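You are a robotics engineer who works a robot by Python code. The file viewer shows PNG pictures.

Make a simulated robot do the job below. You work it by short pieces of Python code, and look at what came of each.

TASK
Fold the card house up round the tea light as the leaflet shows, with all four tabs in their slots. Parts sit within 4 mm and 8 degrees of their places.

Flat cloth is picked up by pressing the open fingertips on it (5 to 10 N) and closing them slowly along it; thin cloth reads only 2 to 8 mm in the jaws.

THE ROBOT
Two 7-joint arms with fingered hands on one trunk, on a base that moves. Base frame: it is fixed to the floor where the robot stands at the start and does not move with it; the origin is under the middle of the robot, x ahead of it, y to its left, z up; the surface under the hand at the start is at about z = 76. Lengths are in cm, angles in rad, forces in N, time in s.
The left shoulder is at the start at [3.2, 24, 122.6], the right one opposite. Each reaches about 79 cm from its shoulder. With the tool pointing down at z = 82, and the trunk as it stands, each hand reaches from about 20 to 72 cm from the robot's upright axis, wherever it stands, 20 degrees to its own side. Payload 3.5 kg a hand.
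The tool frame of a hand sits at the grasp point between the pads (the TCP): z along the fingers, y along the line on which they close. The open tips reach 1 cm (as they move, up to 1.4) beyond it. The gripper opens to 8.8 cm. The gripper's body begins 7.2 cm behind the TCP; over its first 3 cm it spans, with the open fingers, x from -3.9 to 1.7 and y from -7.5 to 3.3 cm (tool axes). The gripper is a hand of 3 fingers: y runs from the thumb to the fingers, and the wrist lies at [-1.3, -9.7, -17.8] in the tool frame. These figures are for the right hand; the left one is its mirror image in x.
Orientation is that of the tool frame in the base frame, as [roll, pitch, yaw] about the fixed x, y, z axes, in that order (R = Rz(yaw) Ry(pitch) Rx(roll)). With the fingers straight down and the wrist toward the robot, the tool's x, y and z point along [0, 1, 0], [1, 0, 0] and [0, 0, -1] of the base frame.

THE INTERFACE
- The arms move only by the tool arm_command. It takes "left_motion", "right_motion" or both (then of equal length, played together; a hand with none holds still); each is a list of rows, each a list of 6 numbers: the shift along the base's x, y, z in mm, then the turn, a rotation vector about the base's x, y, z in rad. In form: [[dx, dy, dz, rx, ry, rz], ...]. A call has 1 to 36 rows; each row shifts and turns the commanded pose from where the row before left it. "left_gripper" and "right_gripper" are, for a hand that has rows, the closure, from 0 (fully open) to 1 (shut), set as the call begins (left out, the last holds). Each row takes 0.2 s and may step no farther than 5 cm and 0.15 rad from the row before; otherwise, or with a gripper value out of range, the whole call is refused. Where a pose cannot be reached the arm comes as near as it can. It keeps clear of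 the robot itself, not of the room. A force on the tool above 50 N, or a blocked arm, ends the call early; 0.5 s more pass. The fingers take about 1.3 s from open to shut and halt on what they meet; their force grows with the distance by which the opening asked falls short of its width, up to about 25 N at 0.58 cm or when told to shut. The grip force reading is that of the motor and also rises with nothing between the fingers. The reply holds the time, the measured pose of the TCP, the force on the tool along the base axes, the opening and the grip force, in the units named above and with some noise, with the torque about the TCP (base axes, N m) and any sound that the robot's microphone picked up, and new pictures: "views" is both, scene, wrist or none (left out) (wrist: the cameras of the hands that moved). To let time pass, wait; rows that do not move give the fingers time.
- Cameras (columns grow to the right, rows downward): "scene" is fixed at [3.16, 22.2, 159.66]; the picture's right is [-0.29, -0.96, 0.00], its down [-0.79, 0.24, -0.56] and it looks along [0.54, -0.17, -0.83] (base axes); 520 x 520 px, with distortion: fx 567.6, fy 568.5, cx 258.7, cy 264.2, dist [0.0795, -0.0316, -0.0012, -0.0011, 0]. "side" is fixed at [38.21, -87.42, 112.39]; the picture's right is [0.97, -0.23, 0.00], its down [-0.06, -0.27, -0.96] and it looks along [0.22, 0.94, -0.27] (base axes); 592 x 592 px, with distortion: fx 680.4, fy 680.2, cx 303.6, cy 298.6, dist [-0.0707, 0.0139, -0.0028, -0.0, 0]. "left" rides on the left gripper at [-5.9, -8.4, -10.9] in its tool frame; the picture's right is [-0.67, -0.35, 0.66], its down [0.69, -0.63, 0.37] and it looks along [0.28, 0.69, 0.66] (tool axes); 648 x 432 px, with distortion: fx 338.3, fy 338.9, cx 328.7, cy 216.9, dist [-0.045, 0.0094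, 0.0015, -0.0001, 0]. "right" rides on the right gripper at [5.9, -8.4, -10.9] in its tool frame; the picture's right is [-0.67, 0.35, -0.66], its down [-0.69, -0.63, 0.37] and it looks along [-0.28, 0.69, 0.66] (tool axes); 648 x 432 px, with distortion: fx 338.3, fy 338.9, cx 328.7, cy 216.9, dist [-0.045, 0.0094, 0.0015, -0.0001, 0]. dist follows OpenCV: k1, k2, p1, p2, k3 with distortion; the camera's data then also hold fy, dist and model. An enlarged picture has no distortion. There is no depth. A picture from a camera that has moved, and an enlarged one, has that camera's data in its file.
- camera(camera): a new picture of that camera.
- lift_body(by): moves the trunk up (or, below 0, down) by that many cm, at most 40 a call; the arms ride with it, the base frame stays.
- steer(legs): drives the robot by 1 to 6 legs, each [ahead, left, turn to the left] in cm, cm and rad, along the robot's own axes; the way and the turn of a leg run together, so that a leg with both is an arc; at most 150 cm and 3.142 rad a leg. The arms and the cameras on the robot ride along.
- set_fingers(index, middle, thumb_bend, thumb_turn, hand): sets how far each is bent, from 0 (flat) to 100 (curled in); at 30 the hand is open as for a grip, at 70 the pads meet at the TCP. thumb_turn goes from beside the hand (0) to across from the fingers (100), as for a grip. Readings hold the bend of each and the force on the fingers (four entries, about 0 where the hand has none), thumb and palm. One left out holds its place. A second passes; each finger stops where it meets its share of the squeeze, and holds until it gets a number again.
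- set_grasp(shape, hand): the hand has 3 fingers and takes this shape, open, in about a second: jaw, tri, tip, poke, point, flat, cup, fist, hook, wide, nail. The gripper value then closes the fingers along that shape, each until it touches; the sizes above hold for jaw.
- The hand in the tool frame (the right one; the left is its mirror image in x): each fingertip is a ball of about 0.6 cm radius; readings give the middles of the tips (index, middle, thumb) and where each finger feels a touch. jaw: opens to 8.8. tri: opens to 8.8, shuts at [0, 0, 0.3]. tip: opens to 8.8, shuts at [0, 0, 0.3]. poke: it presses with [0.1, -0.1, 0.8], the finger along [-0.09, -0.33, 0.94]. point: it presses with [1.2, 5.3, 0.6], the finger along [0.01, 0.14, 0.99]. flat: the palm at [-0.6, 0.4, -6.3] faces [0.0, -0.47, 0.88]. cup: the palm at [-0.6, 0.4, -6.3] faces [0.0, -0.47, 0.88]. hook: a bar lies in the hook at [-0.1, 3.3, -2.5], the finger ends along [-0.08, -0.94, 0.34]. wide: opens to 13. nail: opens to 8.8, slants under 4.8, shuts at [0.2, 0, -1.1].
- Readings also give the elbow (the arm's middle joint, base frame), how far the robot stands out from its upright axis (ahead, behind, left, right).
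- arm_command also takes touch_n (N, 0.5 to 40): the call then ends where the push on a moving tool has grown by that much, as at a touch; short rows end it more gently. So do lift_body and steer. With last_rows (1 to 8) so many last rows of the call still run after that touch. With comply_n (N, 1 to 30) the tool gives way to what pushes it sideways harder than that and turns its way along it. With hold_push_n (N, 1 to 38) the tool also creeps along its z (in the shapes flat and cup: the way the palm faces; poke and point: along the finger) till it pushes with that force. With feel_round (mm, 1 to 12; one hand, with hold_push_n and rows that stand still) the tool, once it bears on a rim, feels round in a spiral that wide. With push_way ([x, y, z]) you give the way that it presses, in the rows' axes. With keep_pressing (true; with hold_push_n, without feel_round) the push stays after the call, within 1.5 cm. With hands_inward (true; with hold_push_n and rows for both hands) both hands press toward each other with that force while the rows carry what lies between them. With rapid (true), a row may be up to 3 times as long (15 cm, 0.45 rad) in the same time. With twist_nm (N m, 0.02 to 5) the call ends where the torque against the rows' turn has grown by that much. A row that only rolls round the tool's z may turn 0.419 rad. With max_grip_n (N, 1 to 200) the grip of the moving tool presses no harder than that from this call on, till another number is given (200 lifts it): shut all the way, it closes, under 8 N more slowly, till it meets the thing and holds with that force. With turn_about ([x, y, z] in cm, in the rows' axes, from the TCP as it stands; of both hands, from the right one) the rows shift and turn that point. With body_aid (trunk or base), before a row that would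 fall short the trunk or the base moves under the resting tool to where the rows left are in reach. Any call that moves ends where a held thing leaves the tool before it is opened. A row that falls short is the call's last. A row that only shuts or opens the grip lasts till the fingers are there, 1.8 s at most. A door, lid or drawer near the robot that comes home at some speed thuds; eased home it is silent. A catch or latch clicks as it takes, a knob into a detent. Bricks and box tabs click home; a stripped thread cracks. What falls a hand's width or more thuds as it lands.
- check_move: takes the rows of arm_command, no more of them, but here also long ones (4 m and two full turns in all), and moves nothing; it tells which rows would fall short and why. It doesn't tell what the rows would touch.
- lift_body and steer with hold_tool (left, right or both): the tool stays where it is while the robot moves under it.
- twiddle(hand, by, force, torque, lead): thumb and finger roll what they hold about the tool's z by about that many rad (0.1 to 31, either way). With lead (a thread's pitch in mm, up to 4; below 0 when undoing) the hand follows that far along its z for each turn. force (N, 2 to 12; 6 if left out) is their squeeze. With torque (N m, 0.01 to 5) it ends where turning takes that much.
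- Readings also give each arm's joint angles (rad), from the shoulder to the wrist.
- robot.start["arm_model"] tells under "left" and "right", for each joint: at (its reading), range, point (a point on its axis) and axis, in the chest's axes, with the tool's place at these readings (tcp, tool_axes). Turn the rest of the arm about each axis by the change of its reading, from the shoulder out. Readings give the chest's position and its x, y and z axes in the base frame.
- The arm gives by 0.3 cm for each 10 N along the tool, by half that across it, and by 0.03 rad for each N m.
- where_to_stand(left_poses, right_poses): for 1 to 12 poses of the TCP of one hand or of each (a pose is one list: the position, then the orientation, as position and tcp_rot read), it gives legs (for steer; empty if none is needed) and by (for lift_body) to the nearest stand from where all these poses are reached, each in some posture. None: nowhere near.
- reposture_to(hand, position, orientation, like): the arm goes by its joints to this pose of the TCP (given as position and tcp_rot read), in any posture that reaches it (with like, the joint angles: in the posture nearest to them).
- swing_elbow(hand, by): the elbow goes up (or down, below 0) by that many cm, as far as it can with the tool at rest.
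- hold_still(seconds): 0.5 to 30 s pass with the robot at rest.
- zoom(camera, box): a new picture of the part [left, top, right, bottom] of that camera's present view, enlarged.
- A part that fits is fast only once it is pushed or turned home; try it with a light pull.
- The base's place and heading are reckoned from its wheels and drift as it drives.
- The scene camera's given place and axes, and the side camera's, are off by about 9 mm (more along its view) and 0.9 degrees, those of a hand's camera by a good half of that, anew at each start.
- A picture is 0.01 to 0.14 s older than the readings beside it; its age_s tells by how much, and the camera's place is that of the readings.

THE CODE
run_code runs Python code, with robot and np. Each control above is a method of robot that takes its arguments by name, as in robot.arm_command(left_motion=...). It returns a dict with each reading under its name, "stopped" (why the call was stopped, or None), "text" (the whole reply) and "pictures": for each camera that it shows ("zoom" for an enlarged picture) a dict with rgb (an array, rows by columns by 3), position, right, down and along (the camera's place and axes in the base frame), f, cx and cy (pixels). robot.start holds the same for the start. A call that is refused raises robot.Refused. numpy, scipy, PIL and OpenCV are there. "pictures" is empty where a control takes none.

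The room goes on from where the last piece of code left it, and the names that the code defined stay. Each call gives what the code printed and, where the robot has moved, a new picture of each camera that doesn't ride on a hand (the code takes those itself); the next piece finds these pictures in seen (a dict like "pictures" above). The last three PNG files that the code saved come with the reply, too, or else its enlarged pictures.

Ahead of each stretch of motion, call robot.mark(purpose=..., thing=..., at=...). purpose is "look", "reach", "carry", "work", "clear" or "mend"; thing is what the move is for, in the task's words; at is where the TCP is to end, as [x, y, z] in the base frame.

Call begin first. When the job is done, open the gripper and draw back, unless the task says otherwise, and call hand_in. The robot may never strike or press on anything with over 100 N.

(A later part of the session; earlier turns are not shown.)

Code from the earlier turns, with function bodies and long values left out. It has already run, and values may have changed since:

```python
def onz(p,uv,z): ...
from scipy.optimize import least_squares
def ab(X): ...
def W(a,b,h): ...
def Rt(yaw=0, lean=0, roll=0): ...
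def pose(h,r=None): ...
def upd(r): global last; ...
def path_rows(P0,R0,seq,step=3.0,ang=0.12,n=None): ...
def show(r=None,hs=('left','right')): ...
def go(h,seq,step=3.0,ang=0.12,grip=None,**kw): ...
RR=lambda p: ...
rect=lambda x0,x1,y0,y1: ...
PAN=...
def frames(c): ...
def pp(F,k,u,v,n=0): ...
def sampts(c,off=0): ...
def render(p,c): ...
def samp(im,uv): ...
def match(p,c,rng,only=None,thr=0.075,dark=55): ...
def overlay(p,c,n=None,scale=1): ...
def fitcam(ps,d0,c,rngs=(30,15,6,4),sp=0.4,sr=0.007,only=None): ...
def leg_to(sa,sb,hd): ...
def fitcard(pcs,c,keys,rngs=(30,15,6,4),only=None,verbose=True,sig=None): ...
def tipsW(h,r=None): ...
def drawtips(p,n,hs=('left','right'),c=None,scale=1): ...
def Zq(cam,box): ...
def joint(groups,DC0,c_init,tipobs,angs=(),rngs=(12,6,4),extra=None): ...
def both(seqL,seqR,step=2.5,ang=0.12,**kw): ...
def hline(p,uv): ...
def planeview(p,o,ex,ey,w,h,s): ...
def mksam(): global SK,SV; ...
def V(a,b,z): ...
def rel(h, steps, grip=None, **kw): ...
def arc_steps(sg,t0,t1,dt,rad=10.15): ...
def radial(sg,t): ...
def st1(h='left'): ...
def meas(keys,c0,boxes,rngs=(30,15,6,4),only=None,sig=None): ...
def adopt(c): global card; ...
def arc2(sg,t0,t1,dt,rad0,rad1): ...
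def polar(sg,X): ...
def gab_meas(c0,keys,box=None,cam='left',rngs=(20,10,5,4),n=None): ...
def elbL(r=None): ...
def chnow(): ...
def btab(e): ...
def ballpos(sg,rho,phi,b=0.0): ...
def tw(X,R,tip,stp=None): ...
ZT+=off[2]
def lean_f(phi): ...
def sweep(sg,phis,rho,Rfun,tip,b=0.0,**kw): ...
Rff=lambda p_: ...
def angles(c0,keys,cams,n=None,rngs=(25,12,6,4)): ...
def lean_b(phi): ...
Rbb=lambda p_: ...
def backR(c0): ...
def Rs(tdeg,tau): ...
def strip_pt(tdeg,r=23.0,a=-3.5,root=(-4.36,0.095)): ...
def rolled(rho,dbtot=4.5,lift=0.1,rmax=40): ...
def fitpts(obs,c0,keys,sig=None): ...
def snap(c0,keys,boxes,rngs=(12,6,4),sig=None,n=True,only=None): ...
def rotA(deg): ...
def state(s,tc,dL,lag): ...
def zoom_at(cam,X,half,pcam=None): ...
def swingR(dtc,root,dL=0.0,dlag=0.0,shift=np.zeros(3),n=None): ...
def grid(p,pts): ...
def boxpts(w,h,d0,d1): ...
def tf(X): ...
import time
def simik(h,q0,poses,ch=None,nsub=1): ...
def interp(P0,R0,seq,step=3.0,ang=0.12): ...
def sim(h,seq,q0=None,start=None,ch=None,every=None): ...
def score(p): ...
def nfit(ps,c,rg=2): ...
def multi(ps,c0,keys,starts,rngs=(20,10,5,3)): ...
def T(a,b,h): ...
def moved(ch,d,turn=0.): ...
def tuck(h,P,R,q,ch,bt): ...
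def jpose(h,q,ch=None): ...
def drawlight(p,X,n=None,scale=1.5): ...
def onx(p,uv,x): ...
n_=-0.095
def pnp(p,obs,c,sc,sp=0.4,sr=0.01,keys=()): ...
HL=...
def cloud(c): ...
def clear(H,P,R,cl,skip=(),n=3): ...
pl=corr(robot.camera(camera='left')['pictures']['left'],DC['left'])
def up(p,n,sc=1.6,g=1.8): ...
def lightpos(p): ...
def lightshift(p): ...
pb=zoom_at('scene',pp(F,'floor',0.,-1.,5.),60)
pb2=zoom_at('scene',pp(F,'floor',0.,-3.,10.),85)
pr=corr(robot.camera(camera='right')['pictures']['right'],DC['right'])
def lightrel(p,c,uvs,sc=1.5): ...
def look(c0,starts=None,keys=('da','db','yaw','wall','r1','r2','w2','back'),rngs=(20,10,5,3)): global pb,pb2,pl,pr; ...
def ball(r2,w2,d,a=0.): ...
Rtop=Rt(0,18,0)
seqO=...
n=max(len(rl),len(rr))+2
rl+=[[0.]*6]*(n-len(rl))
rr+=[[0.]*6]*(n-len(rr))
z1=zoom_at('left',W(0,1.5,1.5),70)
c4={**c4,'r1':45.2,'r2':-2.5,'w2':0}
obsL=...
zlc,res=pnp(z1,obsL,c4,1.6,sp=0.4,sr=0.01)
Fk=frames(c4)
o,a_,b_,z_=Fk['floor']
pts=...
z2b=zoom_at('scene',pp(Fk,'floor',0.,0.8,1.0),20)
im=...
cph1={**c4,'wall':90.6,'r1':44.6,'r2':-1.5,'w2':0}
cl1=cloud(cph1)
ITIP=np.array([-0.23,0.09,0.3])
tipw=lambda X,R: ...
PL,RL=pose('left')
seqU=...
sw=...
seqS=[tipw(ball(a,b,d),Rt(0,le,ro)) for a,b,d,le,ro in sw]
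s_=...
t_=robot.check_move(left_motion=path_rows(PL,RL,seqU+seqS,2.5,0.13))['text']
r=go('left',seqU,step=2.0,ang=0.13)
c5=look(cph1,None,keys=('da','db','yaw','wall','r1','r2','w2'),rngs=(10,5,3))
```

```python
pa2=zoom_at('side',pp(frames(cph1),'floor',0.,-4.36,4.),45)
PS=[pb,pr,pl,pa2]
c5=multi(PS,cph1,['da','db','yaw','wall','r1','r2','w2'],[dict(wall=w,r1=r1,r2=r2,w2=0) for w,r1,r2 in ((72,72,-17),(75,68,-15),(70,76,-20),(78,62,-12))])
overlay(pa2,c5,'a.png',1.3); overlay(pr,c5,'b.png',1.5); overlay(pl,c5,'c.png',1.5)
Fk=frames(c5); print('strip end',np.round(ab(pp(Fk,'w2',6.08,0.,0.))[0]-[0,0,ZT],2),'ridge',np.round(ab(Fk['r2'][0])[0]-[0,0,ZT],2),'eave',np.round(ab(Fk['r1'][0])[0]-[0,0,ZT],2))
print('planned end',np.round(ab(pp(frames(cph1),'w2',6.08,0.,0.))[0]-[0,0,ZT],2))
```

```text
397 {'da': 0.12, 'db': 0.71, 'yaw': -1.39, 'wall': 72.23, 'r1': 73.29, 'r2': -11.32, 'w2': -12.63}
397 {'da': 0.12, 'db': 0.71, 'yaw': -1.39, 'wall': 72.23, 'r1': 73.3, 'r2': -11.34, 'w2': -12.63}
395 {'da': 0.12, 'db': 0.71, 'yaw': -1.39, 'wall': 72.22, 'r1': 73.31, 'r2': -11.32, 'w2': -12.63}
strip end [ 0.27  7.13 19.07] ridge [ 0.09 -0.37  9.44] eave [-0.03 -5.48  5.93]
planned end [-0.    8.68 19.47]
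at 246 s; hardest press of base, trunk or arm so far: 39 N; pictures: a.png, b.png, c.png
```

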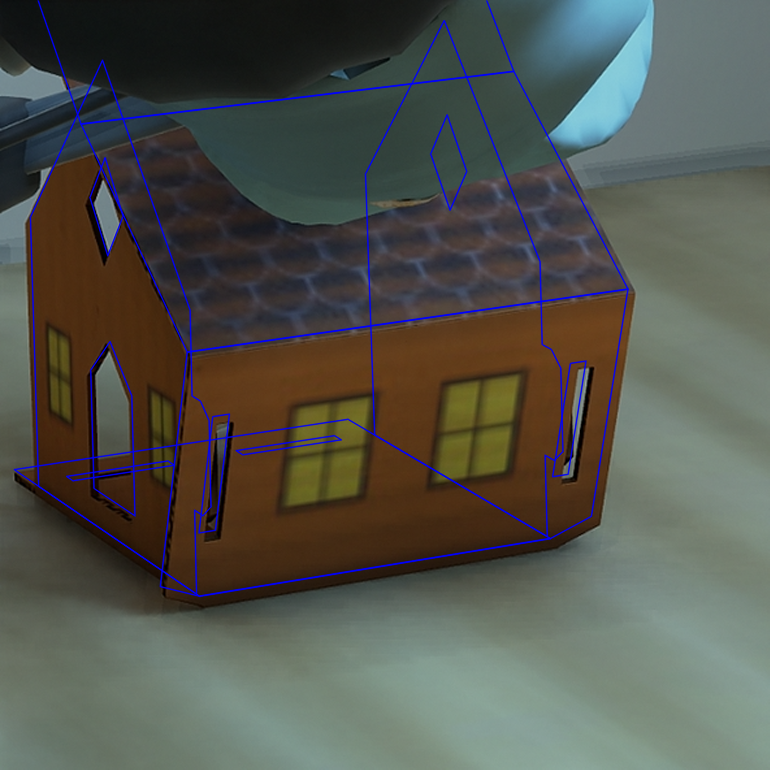

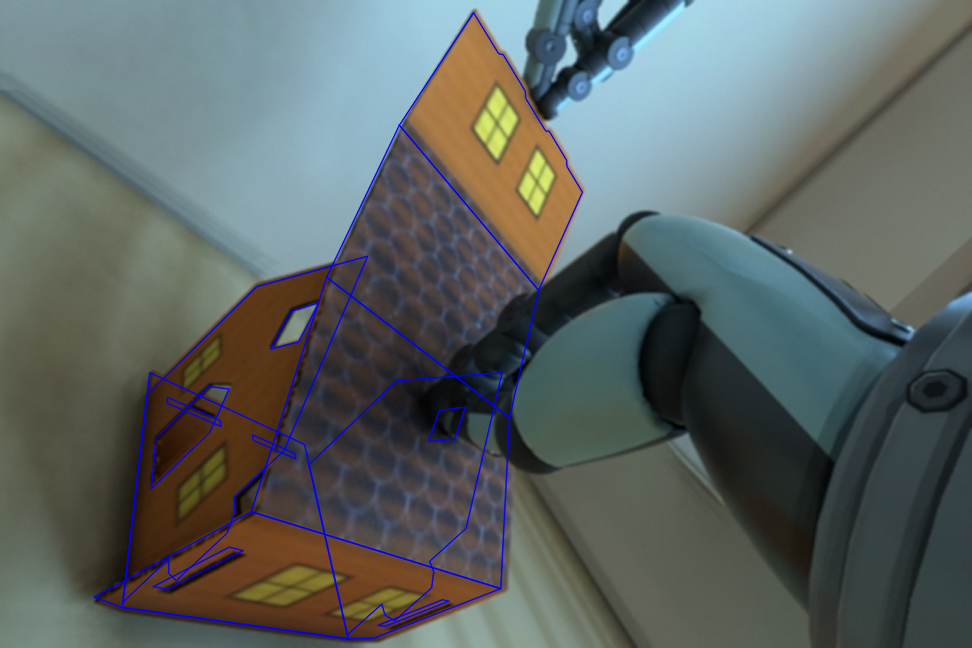

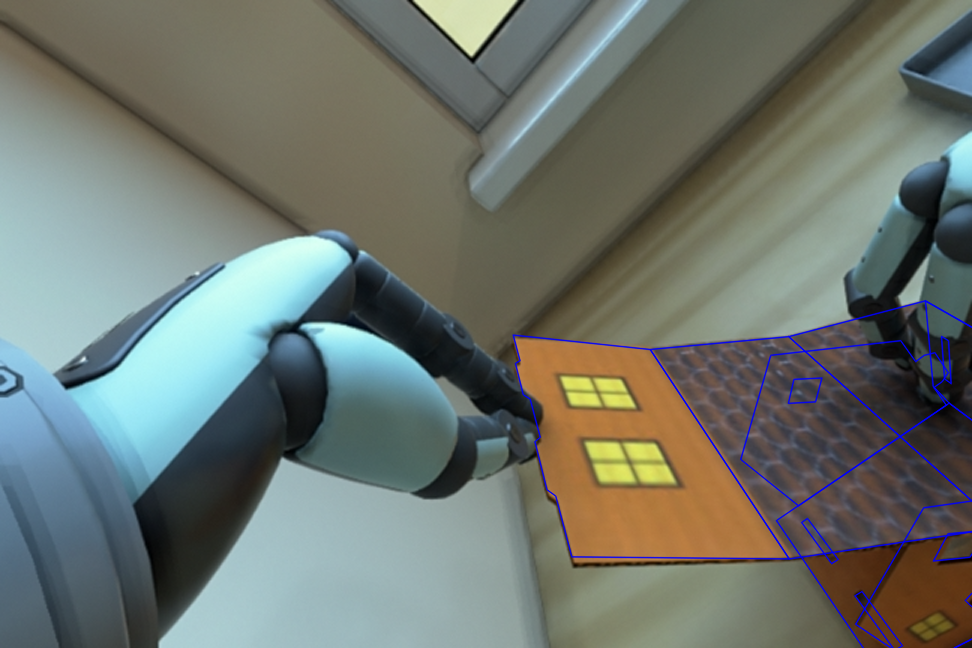

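```python
from scipy.optimize import minimize
import math
class Sim2:
    Ls=(6.0,6.2,6.2,5.985); K=0.068; w=0.029; Wrest=0.105+0.12
    G=((-4.21,0.19),(-4.21,6.055),(0,10.27),(4.21,6.055),(4.21,0.19))
    def __init__(s,q,tp,muc=0.5,muf=1.0,mut=0.35):
        s.q=np.array(q,float); s.tp=np.array(tp,float); s.mu=(muc,muf,mut); s.f={}; s.N={}; s.Nt=0.34; s.ty=[60.,0,0,0]
    def pts(s,q):
        P=[(q[0]-4.36,0.095)]; t=0; U=[]
        for i in range(4):
            t+=math.radians(q[i+1]); u=(-math.cos(t),math.sin(t)); U.append(u); P.append((P[-1][0]+s.Ls[i]*u[0],P[-1][1]+s.Ls[i]*u[1]))
        return P,U
    def con(s,q,fs):
        # key -> (penetration, tangential coordinate, stiffness, mu index)
        P,U=s.pts(q); out={}; x=q[0]
        for gi,li in ((1,0),(1,1),(2,1),(2,2),(3,2),(3,3)):
            g=(s.G[gi][0]+x,s.G[gi][1]); dx,dy=g[0]-P[li][0],g[1]-P[li][1]; u=dx*U[li][0]+dy*U[li][1]; n=dx*U[li][1]-dy*U[li][0]
            if -0.05<u<s.Ls[li]+0.05 and -0.5<n<0.4: out[('g',gi,li)]=(0.095-n,u,150.,0)
        for pi,e in ((1,0),(2,1),(3,2),(4,3)):
            a,b=s.G[e],s.G[e+1]; L=math.hypot(b[0]-a[0],b[1]-a[1]); t=((b[0]-a[0])/L,(b[1]-a[1])/L); dx,dy=P[pi][0]-x-a[0],P[pi][1]-a[1]; u=dx*t[0]+dy*t[1]; n=-dx*t[1]+dy*t[0]
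            if 0<u<L and -0.5<n<0.4: out[('e',pi,e)]=(0.095-n,u,150.,0)
        tb,th_=P[4][0]-x,P[4][1]
        if th_<0.6:
            out[('t',)]=(0.095-th_,tb,150.,0)
            for nm,(b0,b1) in (('lip',(4.59,5.6)),('fl',(-4,4.23))):
                cb=min(max(tb,b0),b1); ch=min(th_,0.19); d=math.hypot(tb-cb,th_-ch)
                if d==0: d=-min(0.19-th_,tb-b0,b1-tb)
                if d<0.3: out[(nm,)]=(0.095-d,tb if (b0<tb<b1) else (th_ if th_<0.19 else math.copysign(1,tb-cb)*0.095*math.atan2(abs(tb-cb),th_-ch)+cb),150.,0)
        for nm,f in fs.items():
            best=None
            for li in range(4):
                dx,dy=f[0]-P[li][0],f[1]-P[li][1]; u=dx*U[li][0]+dy*U[li][1]; n=-(dx*U[li][1]-dy*U[li][0]); uc=min(max(u,0),s.Ls[li]); d=math.hypot(u-uc,n)
                if n>-0.2 and (best is None or d<best[0]): best=(d,sum(s.Ls[:li])+uc-0.695*math.atan2(f[0]-P[li][0]-uc*U[li][0],f[1]-P[li][1]-uc*U[li][1])*-1+0.0,li)
            if best and best[0]<1.2: out[('f',nm)]=(0.695-best[0],best[1],12.,1)
        return out,P
    def step(s,fs):
        c0,_=s.con(s.q,s.f or fs); q0=s.q.copy(); sc=np.array([1,8,8,8,8.])
        for it in range(3):
            def E(z):
                q=q0+z*sc*0.1; c,P=s.con(q,fs); e=0
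                for i in range(4):
                    d=q[i+1]-s.tp[i]; lim=18.6+0.25*s.tp[i] if i else 60; lo=lim-37.2 if i else -30
                    e+=s.K*math.pi/180*(0.5*d*d-0.4*max(0,d-lim)**2-0.4*min(0,d-min(lo,-10))**2)+s.w*(P[i][1]+P[i+1][1])/2
                for k,(p,u,kk,m) in c.items():
                    if p>0: e+=0.5*kk*p*p
                    if k in c0 and s.N.get(k,0)>0: e+=s.mu[m]*s.N[k]*math.sqrt((u-c0[k][1])**2+4e-6)
                return e+s.mu[2]*s.Nt*math.sqrt((q[0]-q0[0])**2+4e-6)+2e-4*float(z@z)
            z=minimize(E,(s.q-q0)/sc*10,method='BFGS',options=dict(gtol=1e-5,maxiter=120)).x; s.q=q0+z*sc*0.1
            c,P=s.con(s.q,fs); s.N={k:0.5*s.N.get(k,max(0,v[0])*v[2])+0.5*max(0,v[0])*v[2] for k,v in c.items()}
            Fv=0; s.F={}
            for nm,f in fs.items():
                if ('f',nm) not in c: continue
                g=[]
                for dd in ((1e-4,0),(0,1e-4)):
                    c2,_=s.con(s.q,{nm:(f[0]+dd[0],f[1]+dd[1])}); k=('f',nm); p,u=c[k][:2]; N=max(0,p)*12; sl=u-c0[k][1] if k in c0 else 0
                    g.append((N*(c2[k][0]-p)+s.mu[1]*s.N[k]*sl/math.sqrt(sl*sl+4e-6)*(c2[k][1]-u))/1e-4 if k in c2 else 0)
                s.F[nm]=np.round(g,2); Fv-=g[1]
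            s.Nt=max(0.02,0.34+Fv)
        for i in (1,2,3):
            d=s.q[i+1]-s.tp[i]; lim=18.6+0.25*s.tp[i]
            if d>lim: s.tp[i]+=0.8*(d-lim)
        s.f=dict(fs)
    def run(s,paths,ds=0.06,pr=True):
        # paths: list of dicts finger -> target
        for tg in paths:
            f0={k:np.array(s.f.get(k,v),float) for k,v in tg.items()}; n=max(1,int(np.ceil(max(np.linalg.norm(np.array(v)-f0[k]) for k,v in tg.items())/ds))) if tg else 6
            for t in np.linspace(0,1,n+1)[1:]: s.step({k:tuple(f0[k]+(np.array(v)-f0[k])*t) for k,v in tg.items()})
            P,_=s.pts(s.q)
            if pr: print({k:np.round(v,2).tolist() for k,v in tg.items()},'q',np.round(s.q,1),'rest',np.round(s.tp[1:],0),'tip',np.round(np.array(P[4])-[s.q[0],0],2),'F',{k:v.tolist() for k,v in s.F.items()})
t0=time.time()
for muf in (1.0,0.7):
  for name,path in (('u4',[(-5.9,9.9),(-4.4,9.7),(-3.2,9.55),(-2.1,9.35),(-2.05,9.2)]),('eave',[(-6.6,8.1),(-5.6,7.95),(-4.8,7.7),(-4.05,7.35),(-4.0,7.2)])):
    s=Sim2([0,70,45,0,0],[68.3,42,0,0],muf=muf); s.run([{}],pr=False); print(name,muf,np.round(s.q,1)); s.run([{'R':(path[0][0]-1,path[0][1]+0.2)}]+[{'R':p} for p in path],ds=0.08)
print(time.time()-t0)
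```

```text
u4 1.0 [ 0.  71.5 48.1  2.8  0.7]
{'R': [-6.9, 10.1]} q [ 0.  71.5 48.1  2.8  0.7] rest [42.  0.  0.] tip [ 3.4  21.42] F {}
{'R': [-5.9, 9.9]} q [ 0.  71.6 48.1  2.8  0.7] rest [42.  0.  0.] tip [ 3.41 21.42] F {}
{'R': [-4.4, 9.7]} q [ 0.  73.6 49.2  3.1  0.8] rest [42.  0.  0.] tip [ 4.5 20.9] F {'R': [0.01, -0.0]}
{'R': [-3.2, 9.55]} q [ 0.  79.8 51.7  3.7  0.9] rest [42.  0.  0.] tip [ 7.4  19.15] F {'R': [0.04, 0.0]}
{'R': [-2.1, 9.35]} q [ 0.1 84.9 53.5  3.6  1. ] rest [42.  0.  0.] tip [ 9.41 17.61] F {'R': [0.23, -0.3]}
{'R': [-2.05, 9.2]} q [ 0.1 84.2 54.9 -1.1  1. ] rest [42.  0.  0.] tip [ 8.82 18.22] F {'R': [0.52, -2.26]}
eave 1.0 [ 0.  71.5 48.1  2.8  0.7]
{'R': [-7.6, 8.3]} q [ 0.  71.5 48.1  2.8  0.7] rest [42.  0.  0.] tip [ 3.4  21.42] F {}
{'R': [-6.6, 8.1]} q [ 0.  71.6 48.1  2.8  0.7] rest [42.  0.  0.] tip [ 3.41 21.42] F {}
{'R': [-5.6, 7.95]} q [ 0.  73.  49.2  3.   0.7] rest [42.  0.  0.] tip [ 4.27 20.99] F {'R': [0.01, -0.04]}
{'R': [-4.8, 7.7]} q [ 0.  78.1 57.1  3.9  1. ] rest [42.  0.  0.] tip [ 8.09 18.22] F {'R': [0.03, -0.34]}
{'R': [-4.05, 7.35]} q [ 0.1 81.3 59.5 -4.6  0.9] rest [42.  0.  0.] tip [ 8.4 18.3] F {'R': [1.64, -4.42]}
{'R': [-4.0, 7.2]} q [ 0.1 80.7 60.5 -6.   0.9] rest [42.  0.  0.] tip [ 8.21 18.42] F {'R': [1.39, -7.13]}
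u4 0.7 [ 0.  71.5 48.1  2.8  0.7]
{'R': [-6.9, 10.1]} q [ 0.  71.5 48.1  2.8  0.7] rest [42.  0.  0.] tip [ 3.4  21.42] F {}
{'R': [-5.9, 9.9]} q [ 0.  71.6 48.1  2.8  0.7] rest [42.  0.  0.] tip [ 3.41 21.42] F {}
{'R': [-4.4, 9.7]} q [ 0.  73.6 49.2  3.1  0.8] rest [42.  0.  0.] tip [ 4.5  20.89] F {'R': [0.01, -0.0]}
{'R': [-3.2, 9.55]} q [ 0.  79.7 51.9  3.7  0.9] rest [42.  0.  0.] tip [ 7.41 19.13] F {'R': [0.04, -0.0]}
{'R': [-2.1, 9.35]} q [ 0.1 84.7 53.8  3.5  1. ] rest [42.  0.  0.] tip [ 9.39 17.6 ] F {'R': [0.24, -0.34]}
{'R': [-2.05, 9.2]} q [ 0.1 84.1 55.  -1.2  1. ] rest [42.  0.  0.] tip [ 8.82 18.22] F {'R': [0.52, -2.25]}
eave 0.7 [ 0.  71.5 48.1  2.8  0.7]
{'R': [-7.6, 8.3]} q [ 0.  71.5 48.1  2.8  0.7] rest [42.  0.  0.] tip [ 3.4  21.42] F {}
{'R': [-6.6, 8.1]} q [ 0.  71.6 48.1  2.8  0.7] rest [42.  0.  0.] tip [ 3.41 21.42] F {}
{'R': [-5.6, 7.95]} q [ 0.  73.1 49.   3.   0.7] rest [42.  0.  0.] tip [ 4.25 21.02] F {'R': [0.01, -0.02]}
{'R': [-4.8, 7.7]} q [ 0.  79.3 53.9  3.8  0.9] rest [42.  0.  0.] tip [ 7.75 18.75] F {'R': [0.04, -0.18]}
{'R': [-4.05, 7.35]} q [ 0.  84.7 53.9  1.5  1. ] rest [42.  0.  0.] tip [ 9.15 17.9 ] F {'R': [1.17, -3.62]}
{'R': [-4.0, 7.2]} q [ 0.  84.2 54.9 -2.2  1. ] rest [42.  0.  0.] tip [ 8.68 18.38] F {'R': [0.93, -6.41]}
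4.692042112350464
at 246 s; hardest press of base, trunk or arm so far: 39 N; pictures: none, as the robot has not moved
```

```python
import inspect
names=['W','V','ab','tf','T','btab','elbL','Rt','adopt','card','frames','pp','pose','go','rel','path_rows','upd','show','sim','interp','cloud','clear','ball','tipw','look','multi','fitcard','overlay','zoom_at','up','Sim2']
c5b=look(c5,keys=('da','db','yaw','wall','r1','r2','w2'))
show()
Fk=frames(c5b)
ps=zoom_at('side',pp(Fk,'floor',0.,2.,9.),95); overlay(ps,c5b,'c.png',1.4)
```

```text
306 {'da': 0.09, 'db': 0.69, 'yaw': -1.86, 'wall': 71.89, 'r1': 75.08, 'r2': -14.36, 'w2': -11.18}
t 246.1 stopped: None []
  left tcp [-0.11  7.21 19.69] F(a,b,z) [-0.1  1.8  1.5] open 0.01 ff [0.1, 0.0, 0.0, 0.0, 0.0, 0.1] elbow [-39.19   6.12  94.04] q [ 0.01  0.3   0.36  2.22  0.87 -1.52  0.39]
    tips [[0.1, 6.83, 19.46], [-1.86, 7.9, 24.28], [-0.4, 7.38, 19.34]] bend [71.0, 100.0, 70.0, 100.0]
  right tcp [-0.25 -2.96  9.38] F(a,b,z) [ 0.5 -0.7  1.4] open 0.0 ff [0.0, 0.1, 0.1, 0.1, 0.0, 0.0] elbow [-22.08 -43.82 101.49] q [ 0.84 -0.12 -1.14  0.9  -2.74 -0.01 -2.87]
    tips [[-0.73, -2.67, 9.16], [0.79, -3.1, 9.28], [-0.12, -2.97, 9.26]] bend [72.0, 71.0, 70.0, 100.0]
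at 246 s; hardest press of base, trunk or arm so far: 39 N; pictures: a.png, b.png, c.png
```

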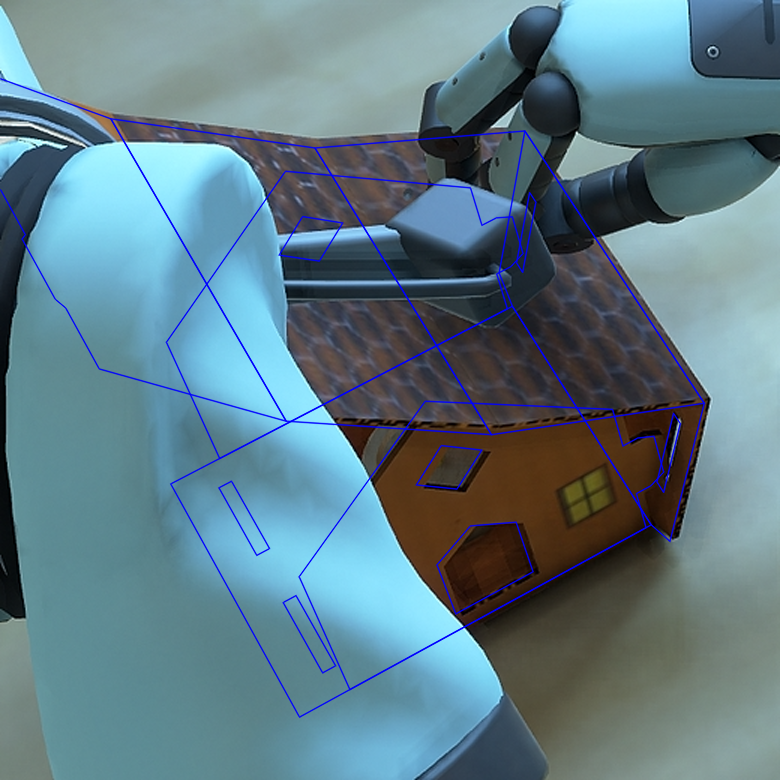

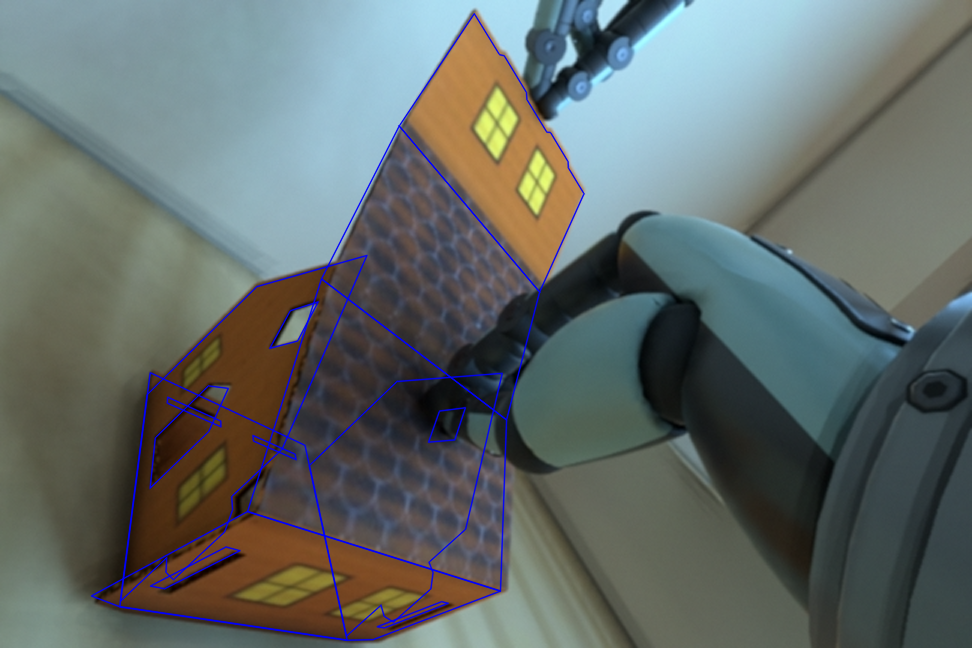

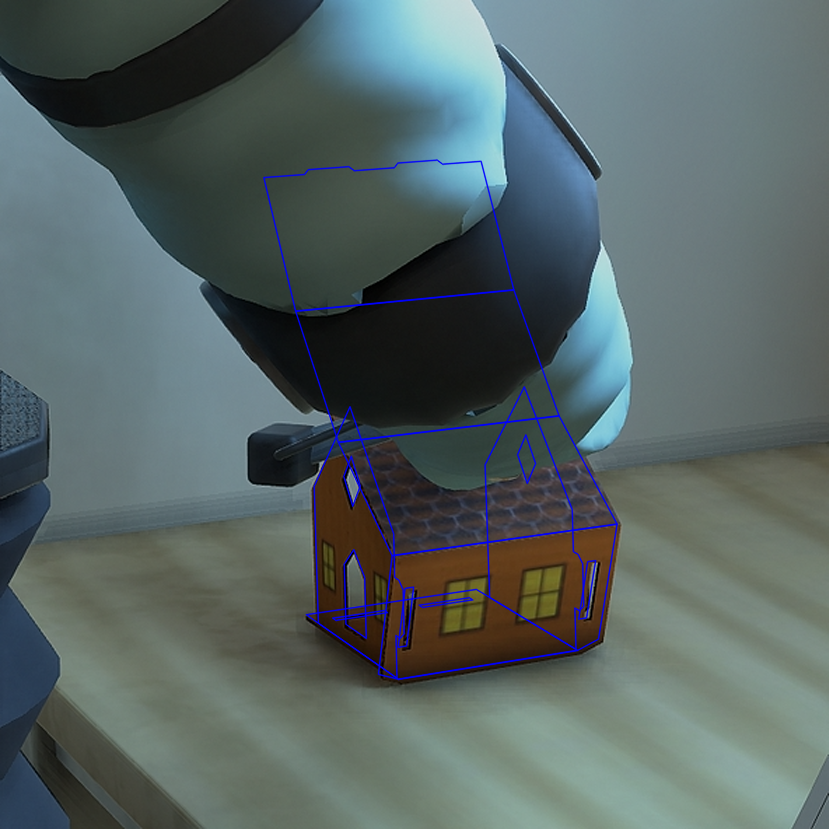

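```python
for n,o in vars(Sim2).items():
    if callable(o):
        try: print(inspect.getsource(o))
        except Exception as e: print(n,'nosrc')
import re
src=''.join(inspect.getsource(o) for n,o in vars(Sim2).items() if inspect.isfunction(o))
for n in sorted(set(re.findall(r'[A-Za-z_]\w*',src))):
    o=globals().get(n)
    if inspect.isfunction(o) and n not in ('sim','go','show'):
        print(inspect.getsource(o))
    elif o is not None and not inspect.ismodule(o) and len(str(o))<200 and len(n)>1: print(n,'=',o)
print(PAN)
```

```text
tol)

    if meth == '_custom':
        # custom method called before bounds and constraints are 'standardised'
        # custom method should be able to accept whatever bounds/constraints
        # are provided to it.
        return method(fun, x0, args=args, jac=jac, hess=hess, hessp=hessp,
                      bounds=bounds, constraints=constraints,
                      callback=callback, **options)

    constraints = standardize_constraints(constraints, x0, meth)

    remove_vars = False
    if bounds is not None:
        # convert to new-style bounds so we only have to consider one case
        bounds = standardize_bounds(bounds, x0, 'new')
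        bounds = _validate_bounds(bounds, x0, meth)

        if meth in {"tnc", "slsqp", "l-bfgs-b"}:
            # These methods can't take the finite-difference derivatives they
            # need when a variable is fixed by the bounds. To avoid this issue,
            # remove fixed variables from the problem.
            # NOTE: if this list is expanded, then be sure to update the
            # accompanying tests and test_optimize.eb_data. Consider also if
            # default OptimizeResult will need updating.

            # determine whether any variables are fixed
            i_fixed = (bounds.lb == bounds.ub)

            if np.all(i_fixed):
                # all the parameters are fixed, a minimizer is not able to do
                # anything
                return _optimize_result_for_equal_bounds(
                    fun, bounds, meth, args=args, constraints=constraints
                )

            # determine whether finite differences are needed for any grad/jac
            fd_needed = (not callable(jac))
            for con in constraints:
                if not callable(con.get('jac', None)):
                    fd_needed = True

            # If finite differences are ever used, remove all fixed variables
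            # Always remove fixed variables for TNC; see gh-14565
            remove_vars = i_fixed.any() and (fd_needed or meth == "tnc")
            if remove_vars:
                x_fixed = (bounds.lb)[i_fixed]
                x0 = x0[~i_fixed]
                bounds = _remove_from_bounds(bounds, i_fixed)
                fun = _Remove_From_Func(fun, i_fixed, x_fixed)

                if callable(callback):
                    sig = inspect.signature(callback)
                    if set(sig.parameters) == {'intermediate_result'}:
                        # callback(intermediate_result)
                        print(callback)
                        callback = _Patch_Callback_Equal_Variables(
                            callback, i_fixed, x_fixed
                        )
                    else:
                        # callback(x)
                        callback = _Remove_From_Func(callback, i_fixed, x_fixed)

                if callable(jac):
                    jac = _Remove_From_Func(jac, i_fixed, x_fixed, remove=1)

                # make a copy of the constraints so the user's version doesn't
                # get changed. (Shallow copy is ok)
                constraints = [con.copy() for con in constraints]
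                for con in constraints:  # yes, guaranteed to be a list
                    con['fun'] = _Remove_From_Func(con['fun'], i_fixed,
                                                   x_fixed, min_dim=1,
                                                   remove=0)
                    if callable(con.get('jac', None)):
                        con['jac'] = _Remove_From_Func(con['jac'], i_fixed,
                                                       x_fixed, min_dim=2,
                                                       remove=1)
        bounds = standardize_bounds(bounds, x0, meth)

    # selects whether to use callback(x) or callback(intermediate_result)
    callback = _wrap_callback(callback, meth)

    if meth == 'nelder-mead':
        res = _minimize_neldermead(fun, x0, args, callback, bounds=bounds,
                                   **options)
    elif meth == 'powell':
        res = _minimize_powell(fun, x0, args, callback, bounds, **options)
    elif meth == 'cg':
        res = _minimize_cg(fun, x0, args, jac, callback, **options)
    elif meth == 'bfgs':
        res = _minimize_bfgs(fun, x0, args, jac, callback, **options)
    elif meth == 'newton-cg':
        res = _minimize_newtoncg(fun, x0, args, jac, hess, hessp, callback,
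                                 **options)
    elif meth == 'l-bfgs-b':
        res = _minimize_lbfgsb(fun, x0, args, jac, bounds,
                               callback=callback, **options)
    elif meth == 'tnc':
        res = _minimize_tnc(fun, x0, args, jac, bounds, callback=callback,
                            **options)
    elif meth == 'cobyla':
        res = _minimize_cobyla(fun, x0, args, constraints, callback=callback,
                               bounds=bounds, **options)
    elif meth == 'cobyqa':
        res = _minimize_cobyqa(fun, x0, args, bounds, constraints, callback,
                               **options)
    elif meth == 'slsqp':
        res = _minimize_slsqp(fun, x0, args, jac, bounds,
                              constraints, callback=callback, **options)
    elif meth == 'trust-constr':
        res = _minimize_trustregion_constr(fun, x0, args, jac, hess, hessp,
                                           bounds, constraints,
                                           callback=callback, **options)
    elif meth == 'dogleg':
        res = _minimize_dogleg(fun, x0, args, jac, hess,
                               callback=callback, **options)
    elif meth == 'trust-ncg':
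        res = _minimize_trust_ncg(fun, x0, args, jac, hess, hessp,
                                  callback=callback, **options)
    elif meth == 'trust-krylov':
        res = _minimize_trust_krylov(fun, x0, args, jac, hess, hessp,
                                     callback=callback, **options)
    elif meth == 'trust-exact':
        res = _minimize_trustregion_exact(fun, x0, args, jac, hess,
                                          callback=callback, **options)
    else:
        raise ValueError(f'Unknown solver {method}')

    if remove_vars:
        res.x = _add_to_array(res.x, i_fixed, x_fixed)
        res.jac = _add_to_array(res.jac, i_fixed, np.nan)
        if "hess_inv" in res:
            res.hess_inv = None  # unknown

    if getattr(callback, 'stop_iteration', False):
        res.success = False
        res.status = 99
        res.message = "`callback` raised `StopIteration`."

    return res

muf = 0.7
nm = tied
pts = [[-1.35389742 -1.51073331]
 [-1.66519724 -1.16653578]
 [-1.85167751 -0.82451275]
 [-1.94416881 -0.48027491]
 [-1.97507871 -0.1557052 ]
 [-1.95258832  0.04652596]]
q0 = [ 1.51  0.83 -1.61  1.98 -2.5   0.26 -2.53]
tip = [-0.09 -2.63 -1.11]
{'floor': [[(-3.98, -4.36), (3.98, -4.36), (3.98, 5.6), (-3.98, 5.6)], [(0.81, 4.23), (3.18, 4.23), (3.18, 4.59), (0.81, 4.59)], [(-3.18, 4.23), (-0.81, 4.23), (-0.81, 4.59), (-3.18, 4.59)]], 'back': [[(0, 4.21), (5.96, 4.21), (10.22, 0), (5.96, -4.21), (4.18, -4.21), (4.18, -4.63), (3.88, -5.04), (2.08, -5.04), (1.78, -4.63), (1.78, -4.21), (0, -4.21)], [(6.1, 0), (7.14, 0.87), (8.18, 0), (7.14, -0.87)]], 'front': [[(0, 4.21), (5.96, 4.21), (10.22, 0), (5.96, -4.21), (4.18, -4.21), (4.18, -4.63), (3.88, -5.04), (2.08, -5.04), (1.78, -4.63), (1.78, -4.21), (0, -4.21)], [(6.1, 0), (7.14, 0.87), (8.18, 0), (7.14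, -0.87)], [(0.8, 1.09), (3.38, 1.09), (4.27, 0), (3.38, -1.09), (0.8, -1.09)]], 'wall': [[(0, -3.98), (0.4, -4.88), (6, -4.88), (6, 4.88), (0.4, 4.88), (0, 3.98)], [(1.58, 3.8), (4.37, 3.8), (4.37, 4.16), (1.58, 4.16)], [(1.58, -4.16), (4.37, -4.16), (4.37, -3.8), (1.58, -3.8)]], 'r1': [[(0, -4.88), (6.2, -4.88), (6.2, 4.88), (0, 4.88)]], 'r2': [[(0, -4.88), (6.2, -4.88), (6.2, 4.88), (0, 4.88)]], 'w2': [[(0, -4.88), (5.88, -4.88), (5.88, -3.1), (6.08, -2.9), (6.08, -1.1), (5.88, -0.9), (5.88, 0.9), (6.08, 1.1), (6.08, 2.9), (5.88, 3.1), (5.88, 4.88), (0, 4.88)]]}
at 246 s; hardest press of base, trunk or arm so far: 39 N; pictures: none, as the robot has not moved
```

```python
print(Sim2.G,Sim2.Ls,Sim2.K,Sim2.w)
import copy,time,math
def ballr1(wall,r1abs,u,pen=0):
    P1=np.array([-4.36-6*math.cos(math.radians(wall)),0.095+6*math.sin(math.radians(wall))]); t=math.radians(r1abs)
    return P1+u*np.array([math.cos(t),math.sin(t)])+(0.695-pen)*np.array([-math.sin(t),math.cos(t)])
def start(muc=0.5,muf=1.0,mut=0.35,re=45):
    s=Sim2([0,72,72,0,0],[68.3,re,0,0],muc,muf,mut); b0=ballr1(72,36.3,4.1,0.03)
    s.run([{'R':tuple(b0)}]*3,pr=False); return s,b0
t0=time.time()
for muf in (1.0,0.6):
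  for u in (4.1,):
    s,b0=start(0.5,muf); print('start',np.round(b0,2),np.round(s.q,1),s.F)
    s.run([{'R':tuple(ballr1(w,a_,u))} for w,a_ in ((76,40),(80,42),(84,44),(88,45),(90,45))])
    b=ballr1(90,45,u); s.run([{'R':tuple(b+[0.3,0])},{'R':tuple(b+[0.3,-0.2])}])
print(time.time()-t0)
```

```text
((-4.21, 0.19), (-4.21, 6.055), (0, 10.27), (4.21, 6.055), (4.21, 0.19)) (6.0, 6.2, 6.2, 5.985) 0.068 0.029
start [-3.3   8.76] [-0.  78.4 61.5  4.1  1. ] {'R': array([-0.01, -0.19])}
{'R': [-3.12, 9.08]} q [ 0.  80.8 55.4  4.1  1. ] rest [45.  0.  0.] tip [ 8.59 18.02] F {'R': [0.04, -0.0]}
{'R': [-2.82, 9.26]} q [ 0.  81.2 55.6  4.1  1. ] rest [45.  0.  0.] tip [ 8.78 17.85] F {'R': [0.04, -0.0]}
{'R': [-2.52, 9.41]} q [ 0.  81.8 56.   4.1  1. ] rest [45.  0.  0.] tip [ 9.02 17.64] F {'R': [0.04, -0.0]}
{'R': [-2.16, 9.48]} q [ 0.  82.8 56.5  4.2  1. ] rest [45.  0.  0.] tip [ 9.45 17.25] F {'R': [0.05, -0.0]}
{'R': [-1.95, 9.49]} q [ 0.2 83.3 55.9  3.6  1. ] rest [45.  0.  0.] tip [ 9.4  17.38] F {'R': [0.16, -0.11]}
{'R': [-1.65, 9.49]} q [ 0.5 83.3 55.8  3.4  1. ] rest [45.  0.  0.] tip [ 9.37 17.43] F {'R': [0.18, -0.16]}
{'R': [-1.65, 9.29]} q [ 0.5 81.9 58.6 -4.2  1. ] rest [45.  0.  0.] tip [ 8.45 18.33] F {'R': [0.49, -1.95]}
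start [-3.3   8.76] [ 0.  79.8 59.   4.   1. ] {'R': array([ 0.02, -0.1 ])}
{'R': [-3.12, 9.08]} q [ 0.  80.7 55.7  4.1  1. ] rest [45.  0.  0.] tip [ 8.6  17.99] F {'R': [0.04, -0.01]}
{'R': [-2.82, 9.26]} q [ 0.  81.1 55.9  4.1  1. ] rest [45.  0.  0.] tip [ 8.79 17.82] F {'R': [0.04, -0.01]}
{'R': [-2.52, 9.41]} q [ 0.  81.6 56.3  4.1  1. ] rest [45.  0.  0.] tip [ 9.03 17.61] F {'R': [0.04, -0.01]}
{'R': [-2.16, 9.48]} q [ 0.  82.6 56.8  4.2  1. ] rest [45.  0.  0.] tip [ 9.46 17.21] F {'R': [0.05, -0.02]}
{'R': [-1.95, 9.49]} q [ 0.2 83.  56.3  3.5  1. ] rest [45.  0.  0.] tip [ 9.38 17.37] F {'R': [0.17, -0.14]}
{'R': [-1.65, 9.49]} q [ 0.5 83.1 56.2  3.3  1. ] rest [45.  0.  0.] tip [ 9.36 17.42] F {'R': [0.19, -0.19]}
{'R': [-1.65, 9.29]} q [ 0.5 81.8 58.7 -4.2  1. ] rest [45.  0.  0.] tip [ 8.44 18.33] F {'R': [0.49, -1.93]}
2.697932004928589
at 246 s; hardest press of base, trunk or arm so far: 39 N; pictures: none, as the robot has not moved
```

```python
def ballw2(r2,w2,d,x=0,wall=90,r1=45):
    s_=Sim2([x,wall,r1,r2,w2],[0,0,0,0]); P,U=s_.pts(s_.q); u=np.array(U[3]); return np.array(P[3])+d*u+0.695*np.array([-u[1],u[0]])
SW=[(0,0,4.3),(8,4,4.6),(20,10,4.7),(35,14,4.8),(50,17,4.8),(65,19,4.9),(80,20,4.9),(90,21,4.9)]
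for muc,muf,Rb in ((0.5,1.0,(-1.95,9.49)),(0.8,1.0,(-1.95,9.49)),(0.5,1.0,(-2.3,9.6)),(0.5,1.0,None)):
    print('--',muc,muf,Rb)
    s,b0=start(muc,muf)
    s.run([{'R':tuple(ballr1(w,a_,4.1))} for w,a_ in ((76,40),(80,42),(84,44))],pr=False)
    RR_={'R':Rb} if Rb else {}
    if Rb: s.run([RR_],pr=False)
    else: s.f={}; s.run([{}],pr=False)
    s.f['L']=tuple(ballw2(-5,0,3.5))
    s.run([{**RR_,'L':tuple(ballw2(*w))} for w in SW])
```

```text
-- 0.5 1.0 (-1.95, 9.49)
{'R': [-1.95, 9.49], 'L': [6.96, 18.4]} q [ 0.2 83.2 56.   4.1  1. ] rest [45.  0.  0.] tip [ 9.45 17.3 ] F {'R': [0.06, -0.02]}
{'R': [-1.95, 9.49], 'L': [8.45, 17.3]} q [ 0.2 82.5 57.   4.2  1. ] rest [45.  0.  0.] tip [ 9.45 17.19] F {'R': [0.04, -0.02], 'L': [0.0, 0.0]}
{'R': [-1.95, 9.49], 'L': [10.0, 14.99]} q [ 0.3 82.3 56.4 16.   7.6] rest [45.  0.  0.] tip [10.8  14.61] F {'R': [0.07, -0.4], 'L': [0.11, -0.06]}
{'R': [-1.95, 9.49], 'L': [10.97, 11.91]} q [ 0.4 82.9 54.4 32.4 11.9] rest [45. 11.  0.] tip [11.53 11.21] F {'R': [0.1, -1.06], 'L': [0.14, -0.15]}
{'R': [-1.95, 9.49], 'L': [10.91, 8.78]} q [ 0.4 84.2 51.4 49.8 14.4] rest [45. 25.  0.] tip [11.27  7.8 ] F {'R': [0.1, -1.49], 'L': [0.11, -0.23]}
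{'R': [-1.95, 9.49], 'L': [10.1, 5.81]} q [ 0.4 86.4 47.7 68.1 14.1] rest [45. 40.  0.] tip [10.14  4.65] F {'R': [0.05, -0.73], 'L': [0.04, -0.25]}
{'R': [-1.95, 9.49], 'L': [8.48, 3.31]} q [ 0.4 88.4 45.2 84.8 13.8] rest [45. 53.  0.] tip [8.27 1.99] F {'R': [-0.0, -0.0], 'L': [-0.04, -0.25]}
{'R': [-1.95, 9.49], 'L': [7.04, 1.9]} q [ 0.3 89.  46.9 89.1 23.3] rest [45. 58.  4.] tip [6.58 0.47] F {'R': [0.0, 0.0], 'L': [-0.16, -0.36]}
-- 0.8 1.0 (-1.95, 9.49)
{'R': [-1.95, 9.49], 'L': [6.96, 18.4]} q [ 0.2 83.1 56.1  4.1  1. ] rest [45.  0.  0.] tip [ 9.45 17.29] F {'R': [0.06, -0.02]}
{'R': [-1.95, 9.49], 'L': [8.45, 17.3]} q [ 0.2 82.5 57.   4.2  1. ] rest [45.  0.  0.] tip [ 9.45 17.19] F {'R': [0.04, -0.02], 'L': [0.0, 0.0]}
{'R': [-1.95, 9.49], 'L': [10.0, 14.99]} q [ 0.3 82.4 56.2 16.   7.6] rest [45.  0.  0.] tip [10.81 14.62] F {'R': [0.07, -0.41], 'L': [0.11, -0.06]}
{'R': [-1.95, 9.49], 'L': [10.97, 11.91]} q [ 0.3 83.1 54.2 32.6 11.7] rest [45. 11.  0.] tip [11.55 11.21] F {'R': [0.1, -1.02], 'L': [0.14, -0.14]}
{'R': [-1.95, 9.49], 'L': [10.91, 8.78]} q [ 0.4 84.4 51.2 50.  14. ] rest [45. 25.  0.] tip [11.29  7.8 ] F {'R': [0.1, -1.4], 'L': [0.1, -0.23]}
{'R': [-1.95, 9.49], 'L': [10.1, 5.81]} q [ 0.4 86.3 47.7 68.  14.3] rest [45. 40.  0.] tip [10.14  4.66] F {'R': [0.07, -0.85], 'L': [0.04, -0.25]}
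{'R': [-1.95, 9.49], 'L': [8.48, 3.31]} q [ 0.4 88.3 44.8 85.  14.2] rest [45. 53.  0.] tip [8.23 2.04] F {'R': [-0.0, -0.0], 'L': [-0.04, -0.26]}
{'R': [-1.95, 9.49], 'L': [7.04, 1.9]} q [ 0.3 89.  44.4 91.  23.8] rest [45. 58.  4.] tip [6.45 0.72] F {'R': [0.0, 0.0], 'L': [-0.15, -0.36]}
-- 0.5 1.0 (-2.3, 9.6)
{'R': [-2.3, 9.6], 'L': [6.96, 18.4]} q [ 0.  81.3 56.7  4.1  1. ] rest [45.  0.  0.] tip [ 9.03 17.57] F {'R': [0.03, -0.02]}
{'R': [-2.3, 9.6], 'L': [8.45, 17.3]} q [ 0.  80.9 57.4  6.1  1.9] rest [45.  0.  0.] tip [ 9.33 17.08] F {'R': [0.0, -0.0], 'L': [0.02, -0.0]}
{'R': [-2.3, 9.6], 'L': [10.0, 14.99]} q [ 0.1 81.3 57.6 16.3  7. ] rest [45.  0.  0.] tip [10.74 14.53] F {'R': [-0.0, -0.0], 'L': [0.09, -0.05]}
{'R': [-2.3, 9.6], 'L': [10.97, 11.91]} q [ 0.2 82.1 55.  33.5  9.8] rest [45. 12.  0.] tip [11.46 11.22] F {'R': [-0.0, -0.0], 'L': [0.11, -0.11]}
{'R': [-2.3, 9.6], 'L': [10.91, 8.78]} q [ 0.2 83.6 51.6 51.  11.9] rest [45. 26.  0.] tip [11.22  7.91] F {'R': [-0.0, -0.0], 'L': [0.09, -0.17]}
{'R': [-2.3, 9.6], 'L': [10.1, 5.81]} q [ 0.2 85.7 47.7 68.1 13.9] rest [45. 40.  0.] tip [10.11  4.84] F {'R': [-0.0, -0.0], 'L': [0.04, -0.23]}
{'R': [-2.3, 9.6], 'L': [8.48, 3.31]} q [ 0.1 88.  44.5 84.1 15.1] rest [45. 52.  0.] tip [8.3  2.26] F {'R': [-0.0, -0.0], 'L': [-0.04, -0.26]}
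{'R': [-2.3, 9.6], 'L': [7.04, 1.9]} q [ 0.1 89.  44.9 90.8 20.6] rest [45. 58.  2.] tip [6.75 0.78] F {'R': [0.0, 0.0], 'L': [-0.17, -0.24]}
-- 0.5 1.0 None
{'L': [6.96, 18.4]} q [ 0.  72.6 52.   3.2  0.8] rest [45.  0.  0.] tip [ 4.91 20.5 ] F {}
{'L': [8.45, 17.3]} q [ 0.  72.6 52.   3.2  0.8] rest [45.  0.  0.] tip [ 4.91 20.5 ] F {}
{'L': [10.0, 14.99]} q [ 0.  72.6 52.   3.2  0.8] rest [45.  0.  0.] tip [ 4.91 20.5 ] F {}
{'L': [10.97, 11.91]} q [ 0.  72.6 52.   3.2  0.8] rest [45.  0.  0.] tip [ 4.91 20.5 ] F {}
{'L': [10.91, 8.78]} q [ 0.  72.6 52.   3.2  0.8] rest [45.  0.  0.] tip [ 4.91 20.5 ] F {}
{'L': [10.1, 5.81]} q [ 0.  72.6 52.   3.2  0.8] rest [45.  0.  0.] tip [ 4.91 20.5 ] F {}
{'L': [8.48, 3.31]} q [ 0.  72.6 52.   3.2  0.8] rest [45.  0.  0.] tip [ 4.91 20.5 ] F {}
{'L': [7.04, 1.9]} q [ 0.  72.6 52.   3.2  0.8] rest [45.  0.  0.] tip [ 4.91 20.5 ] F {}
at 246 s; hardest press of base, trunk or arm so far: 39 N; pictures: none, as the robot has not moved
```

```python
P,R=pose('left'); tgt=P+V(0,1.0,1.25)
robot.mark(purpose='mend',thing='roof strip of the card house',at=[float(v) for v in tgt])
r=rel('left',[(0,1.0,1.25,3)]); show()
c6=look({**c5b,'r2':0,'w2':0,'r1':70},starts=[{},{'wall':78,'r1':61},{'wall':72,'r1':73,'r2':-4}],keys=('da','db','yaw','wall','r1','r2','w2'))
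```

```text
t 247.1 stopped: None []
  left tcp [-0.16  8.22 21.02] F(a,b,z) [ 0.4 -0.3  0.8] open 0.01 ff [0.1, 0.0, 0.0, 0.1, 0.0, 0.0] elbow [-38.22   6.93  94.33] q [ 0.03  0.33  0.39  2.22  0.93 -1.57  0.41]
    tips [[0.05, 7.83, 20.79], [-1.9, 8.9, 25.61], [-0.45, 8.44, 20.69]] bend [71.0, 100.0, 71.0, 100.0]
  right tcp [-0.23 -2.96  9.35] F(a,b,z) [ 0.1 -0.6 -0.4] open 0.0 ff [0.1, 0.1, 0.0, 0.0, 0.0, 0.1] elbow [-21.9  -43.74 101.66] q [ 0.84 -0.12 -1.14  0.9  -2.74 -0.01 -2.87]
    tips [[-0.71, -2.67, 9.13], [0.81, -3.1, 9.25], [-0.1, -2.97, 9.23]] bend [72.0, 71.0, 70.0, 100.0]
311 {'da': 0.14, 'db': 1.59, 'yaw': -2.45, 'wall': 79.78, 'r1': 52.78, 'r2': -1.01, 'w2': -1.36}
238 {'da': 0.12, 'db': 1.58, 'yaw': -2.67, 'wall': 79.58, 'r1': 65.98, 'r2': -29.62, 'w2': 37.18}
237 {'da': 0.13, 'db': 1.58, 'yaw': -2.62, 'wall': 79.66, 'r1': 56.69, 'r2': -2.45, 'w2': 13.68}
at 247 s; hardest press of base, trunk or arm so far: 39 N; pictures: scene, side, a.png, b.png, c.png
```

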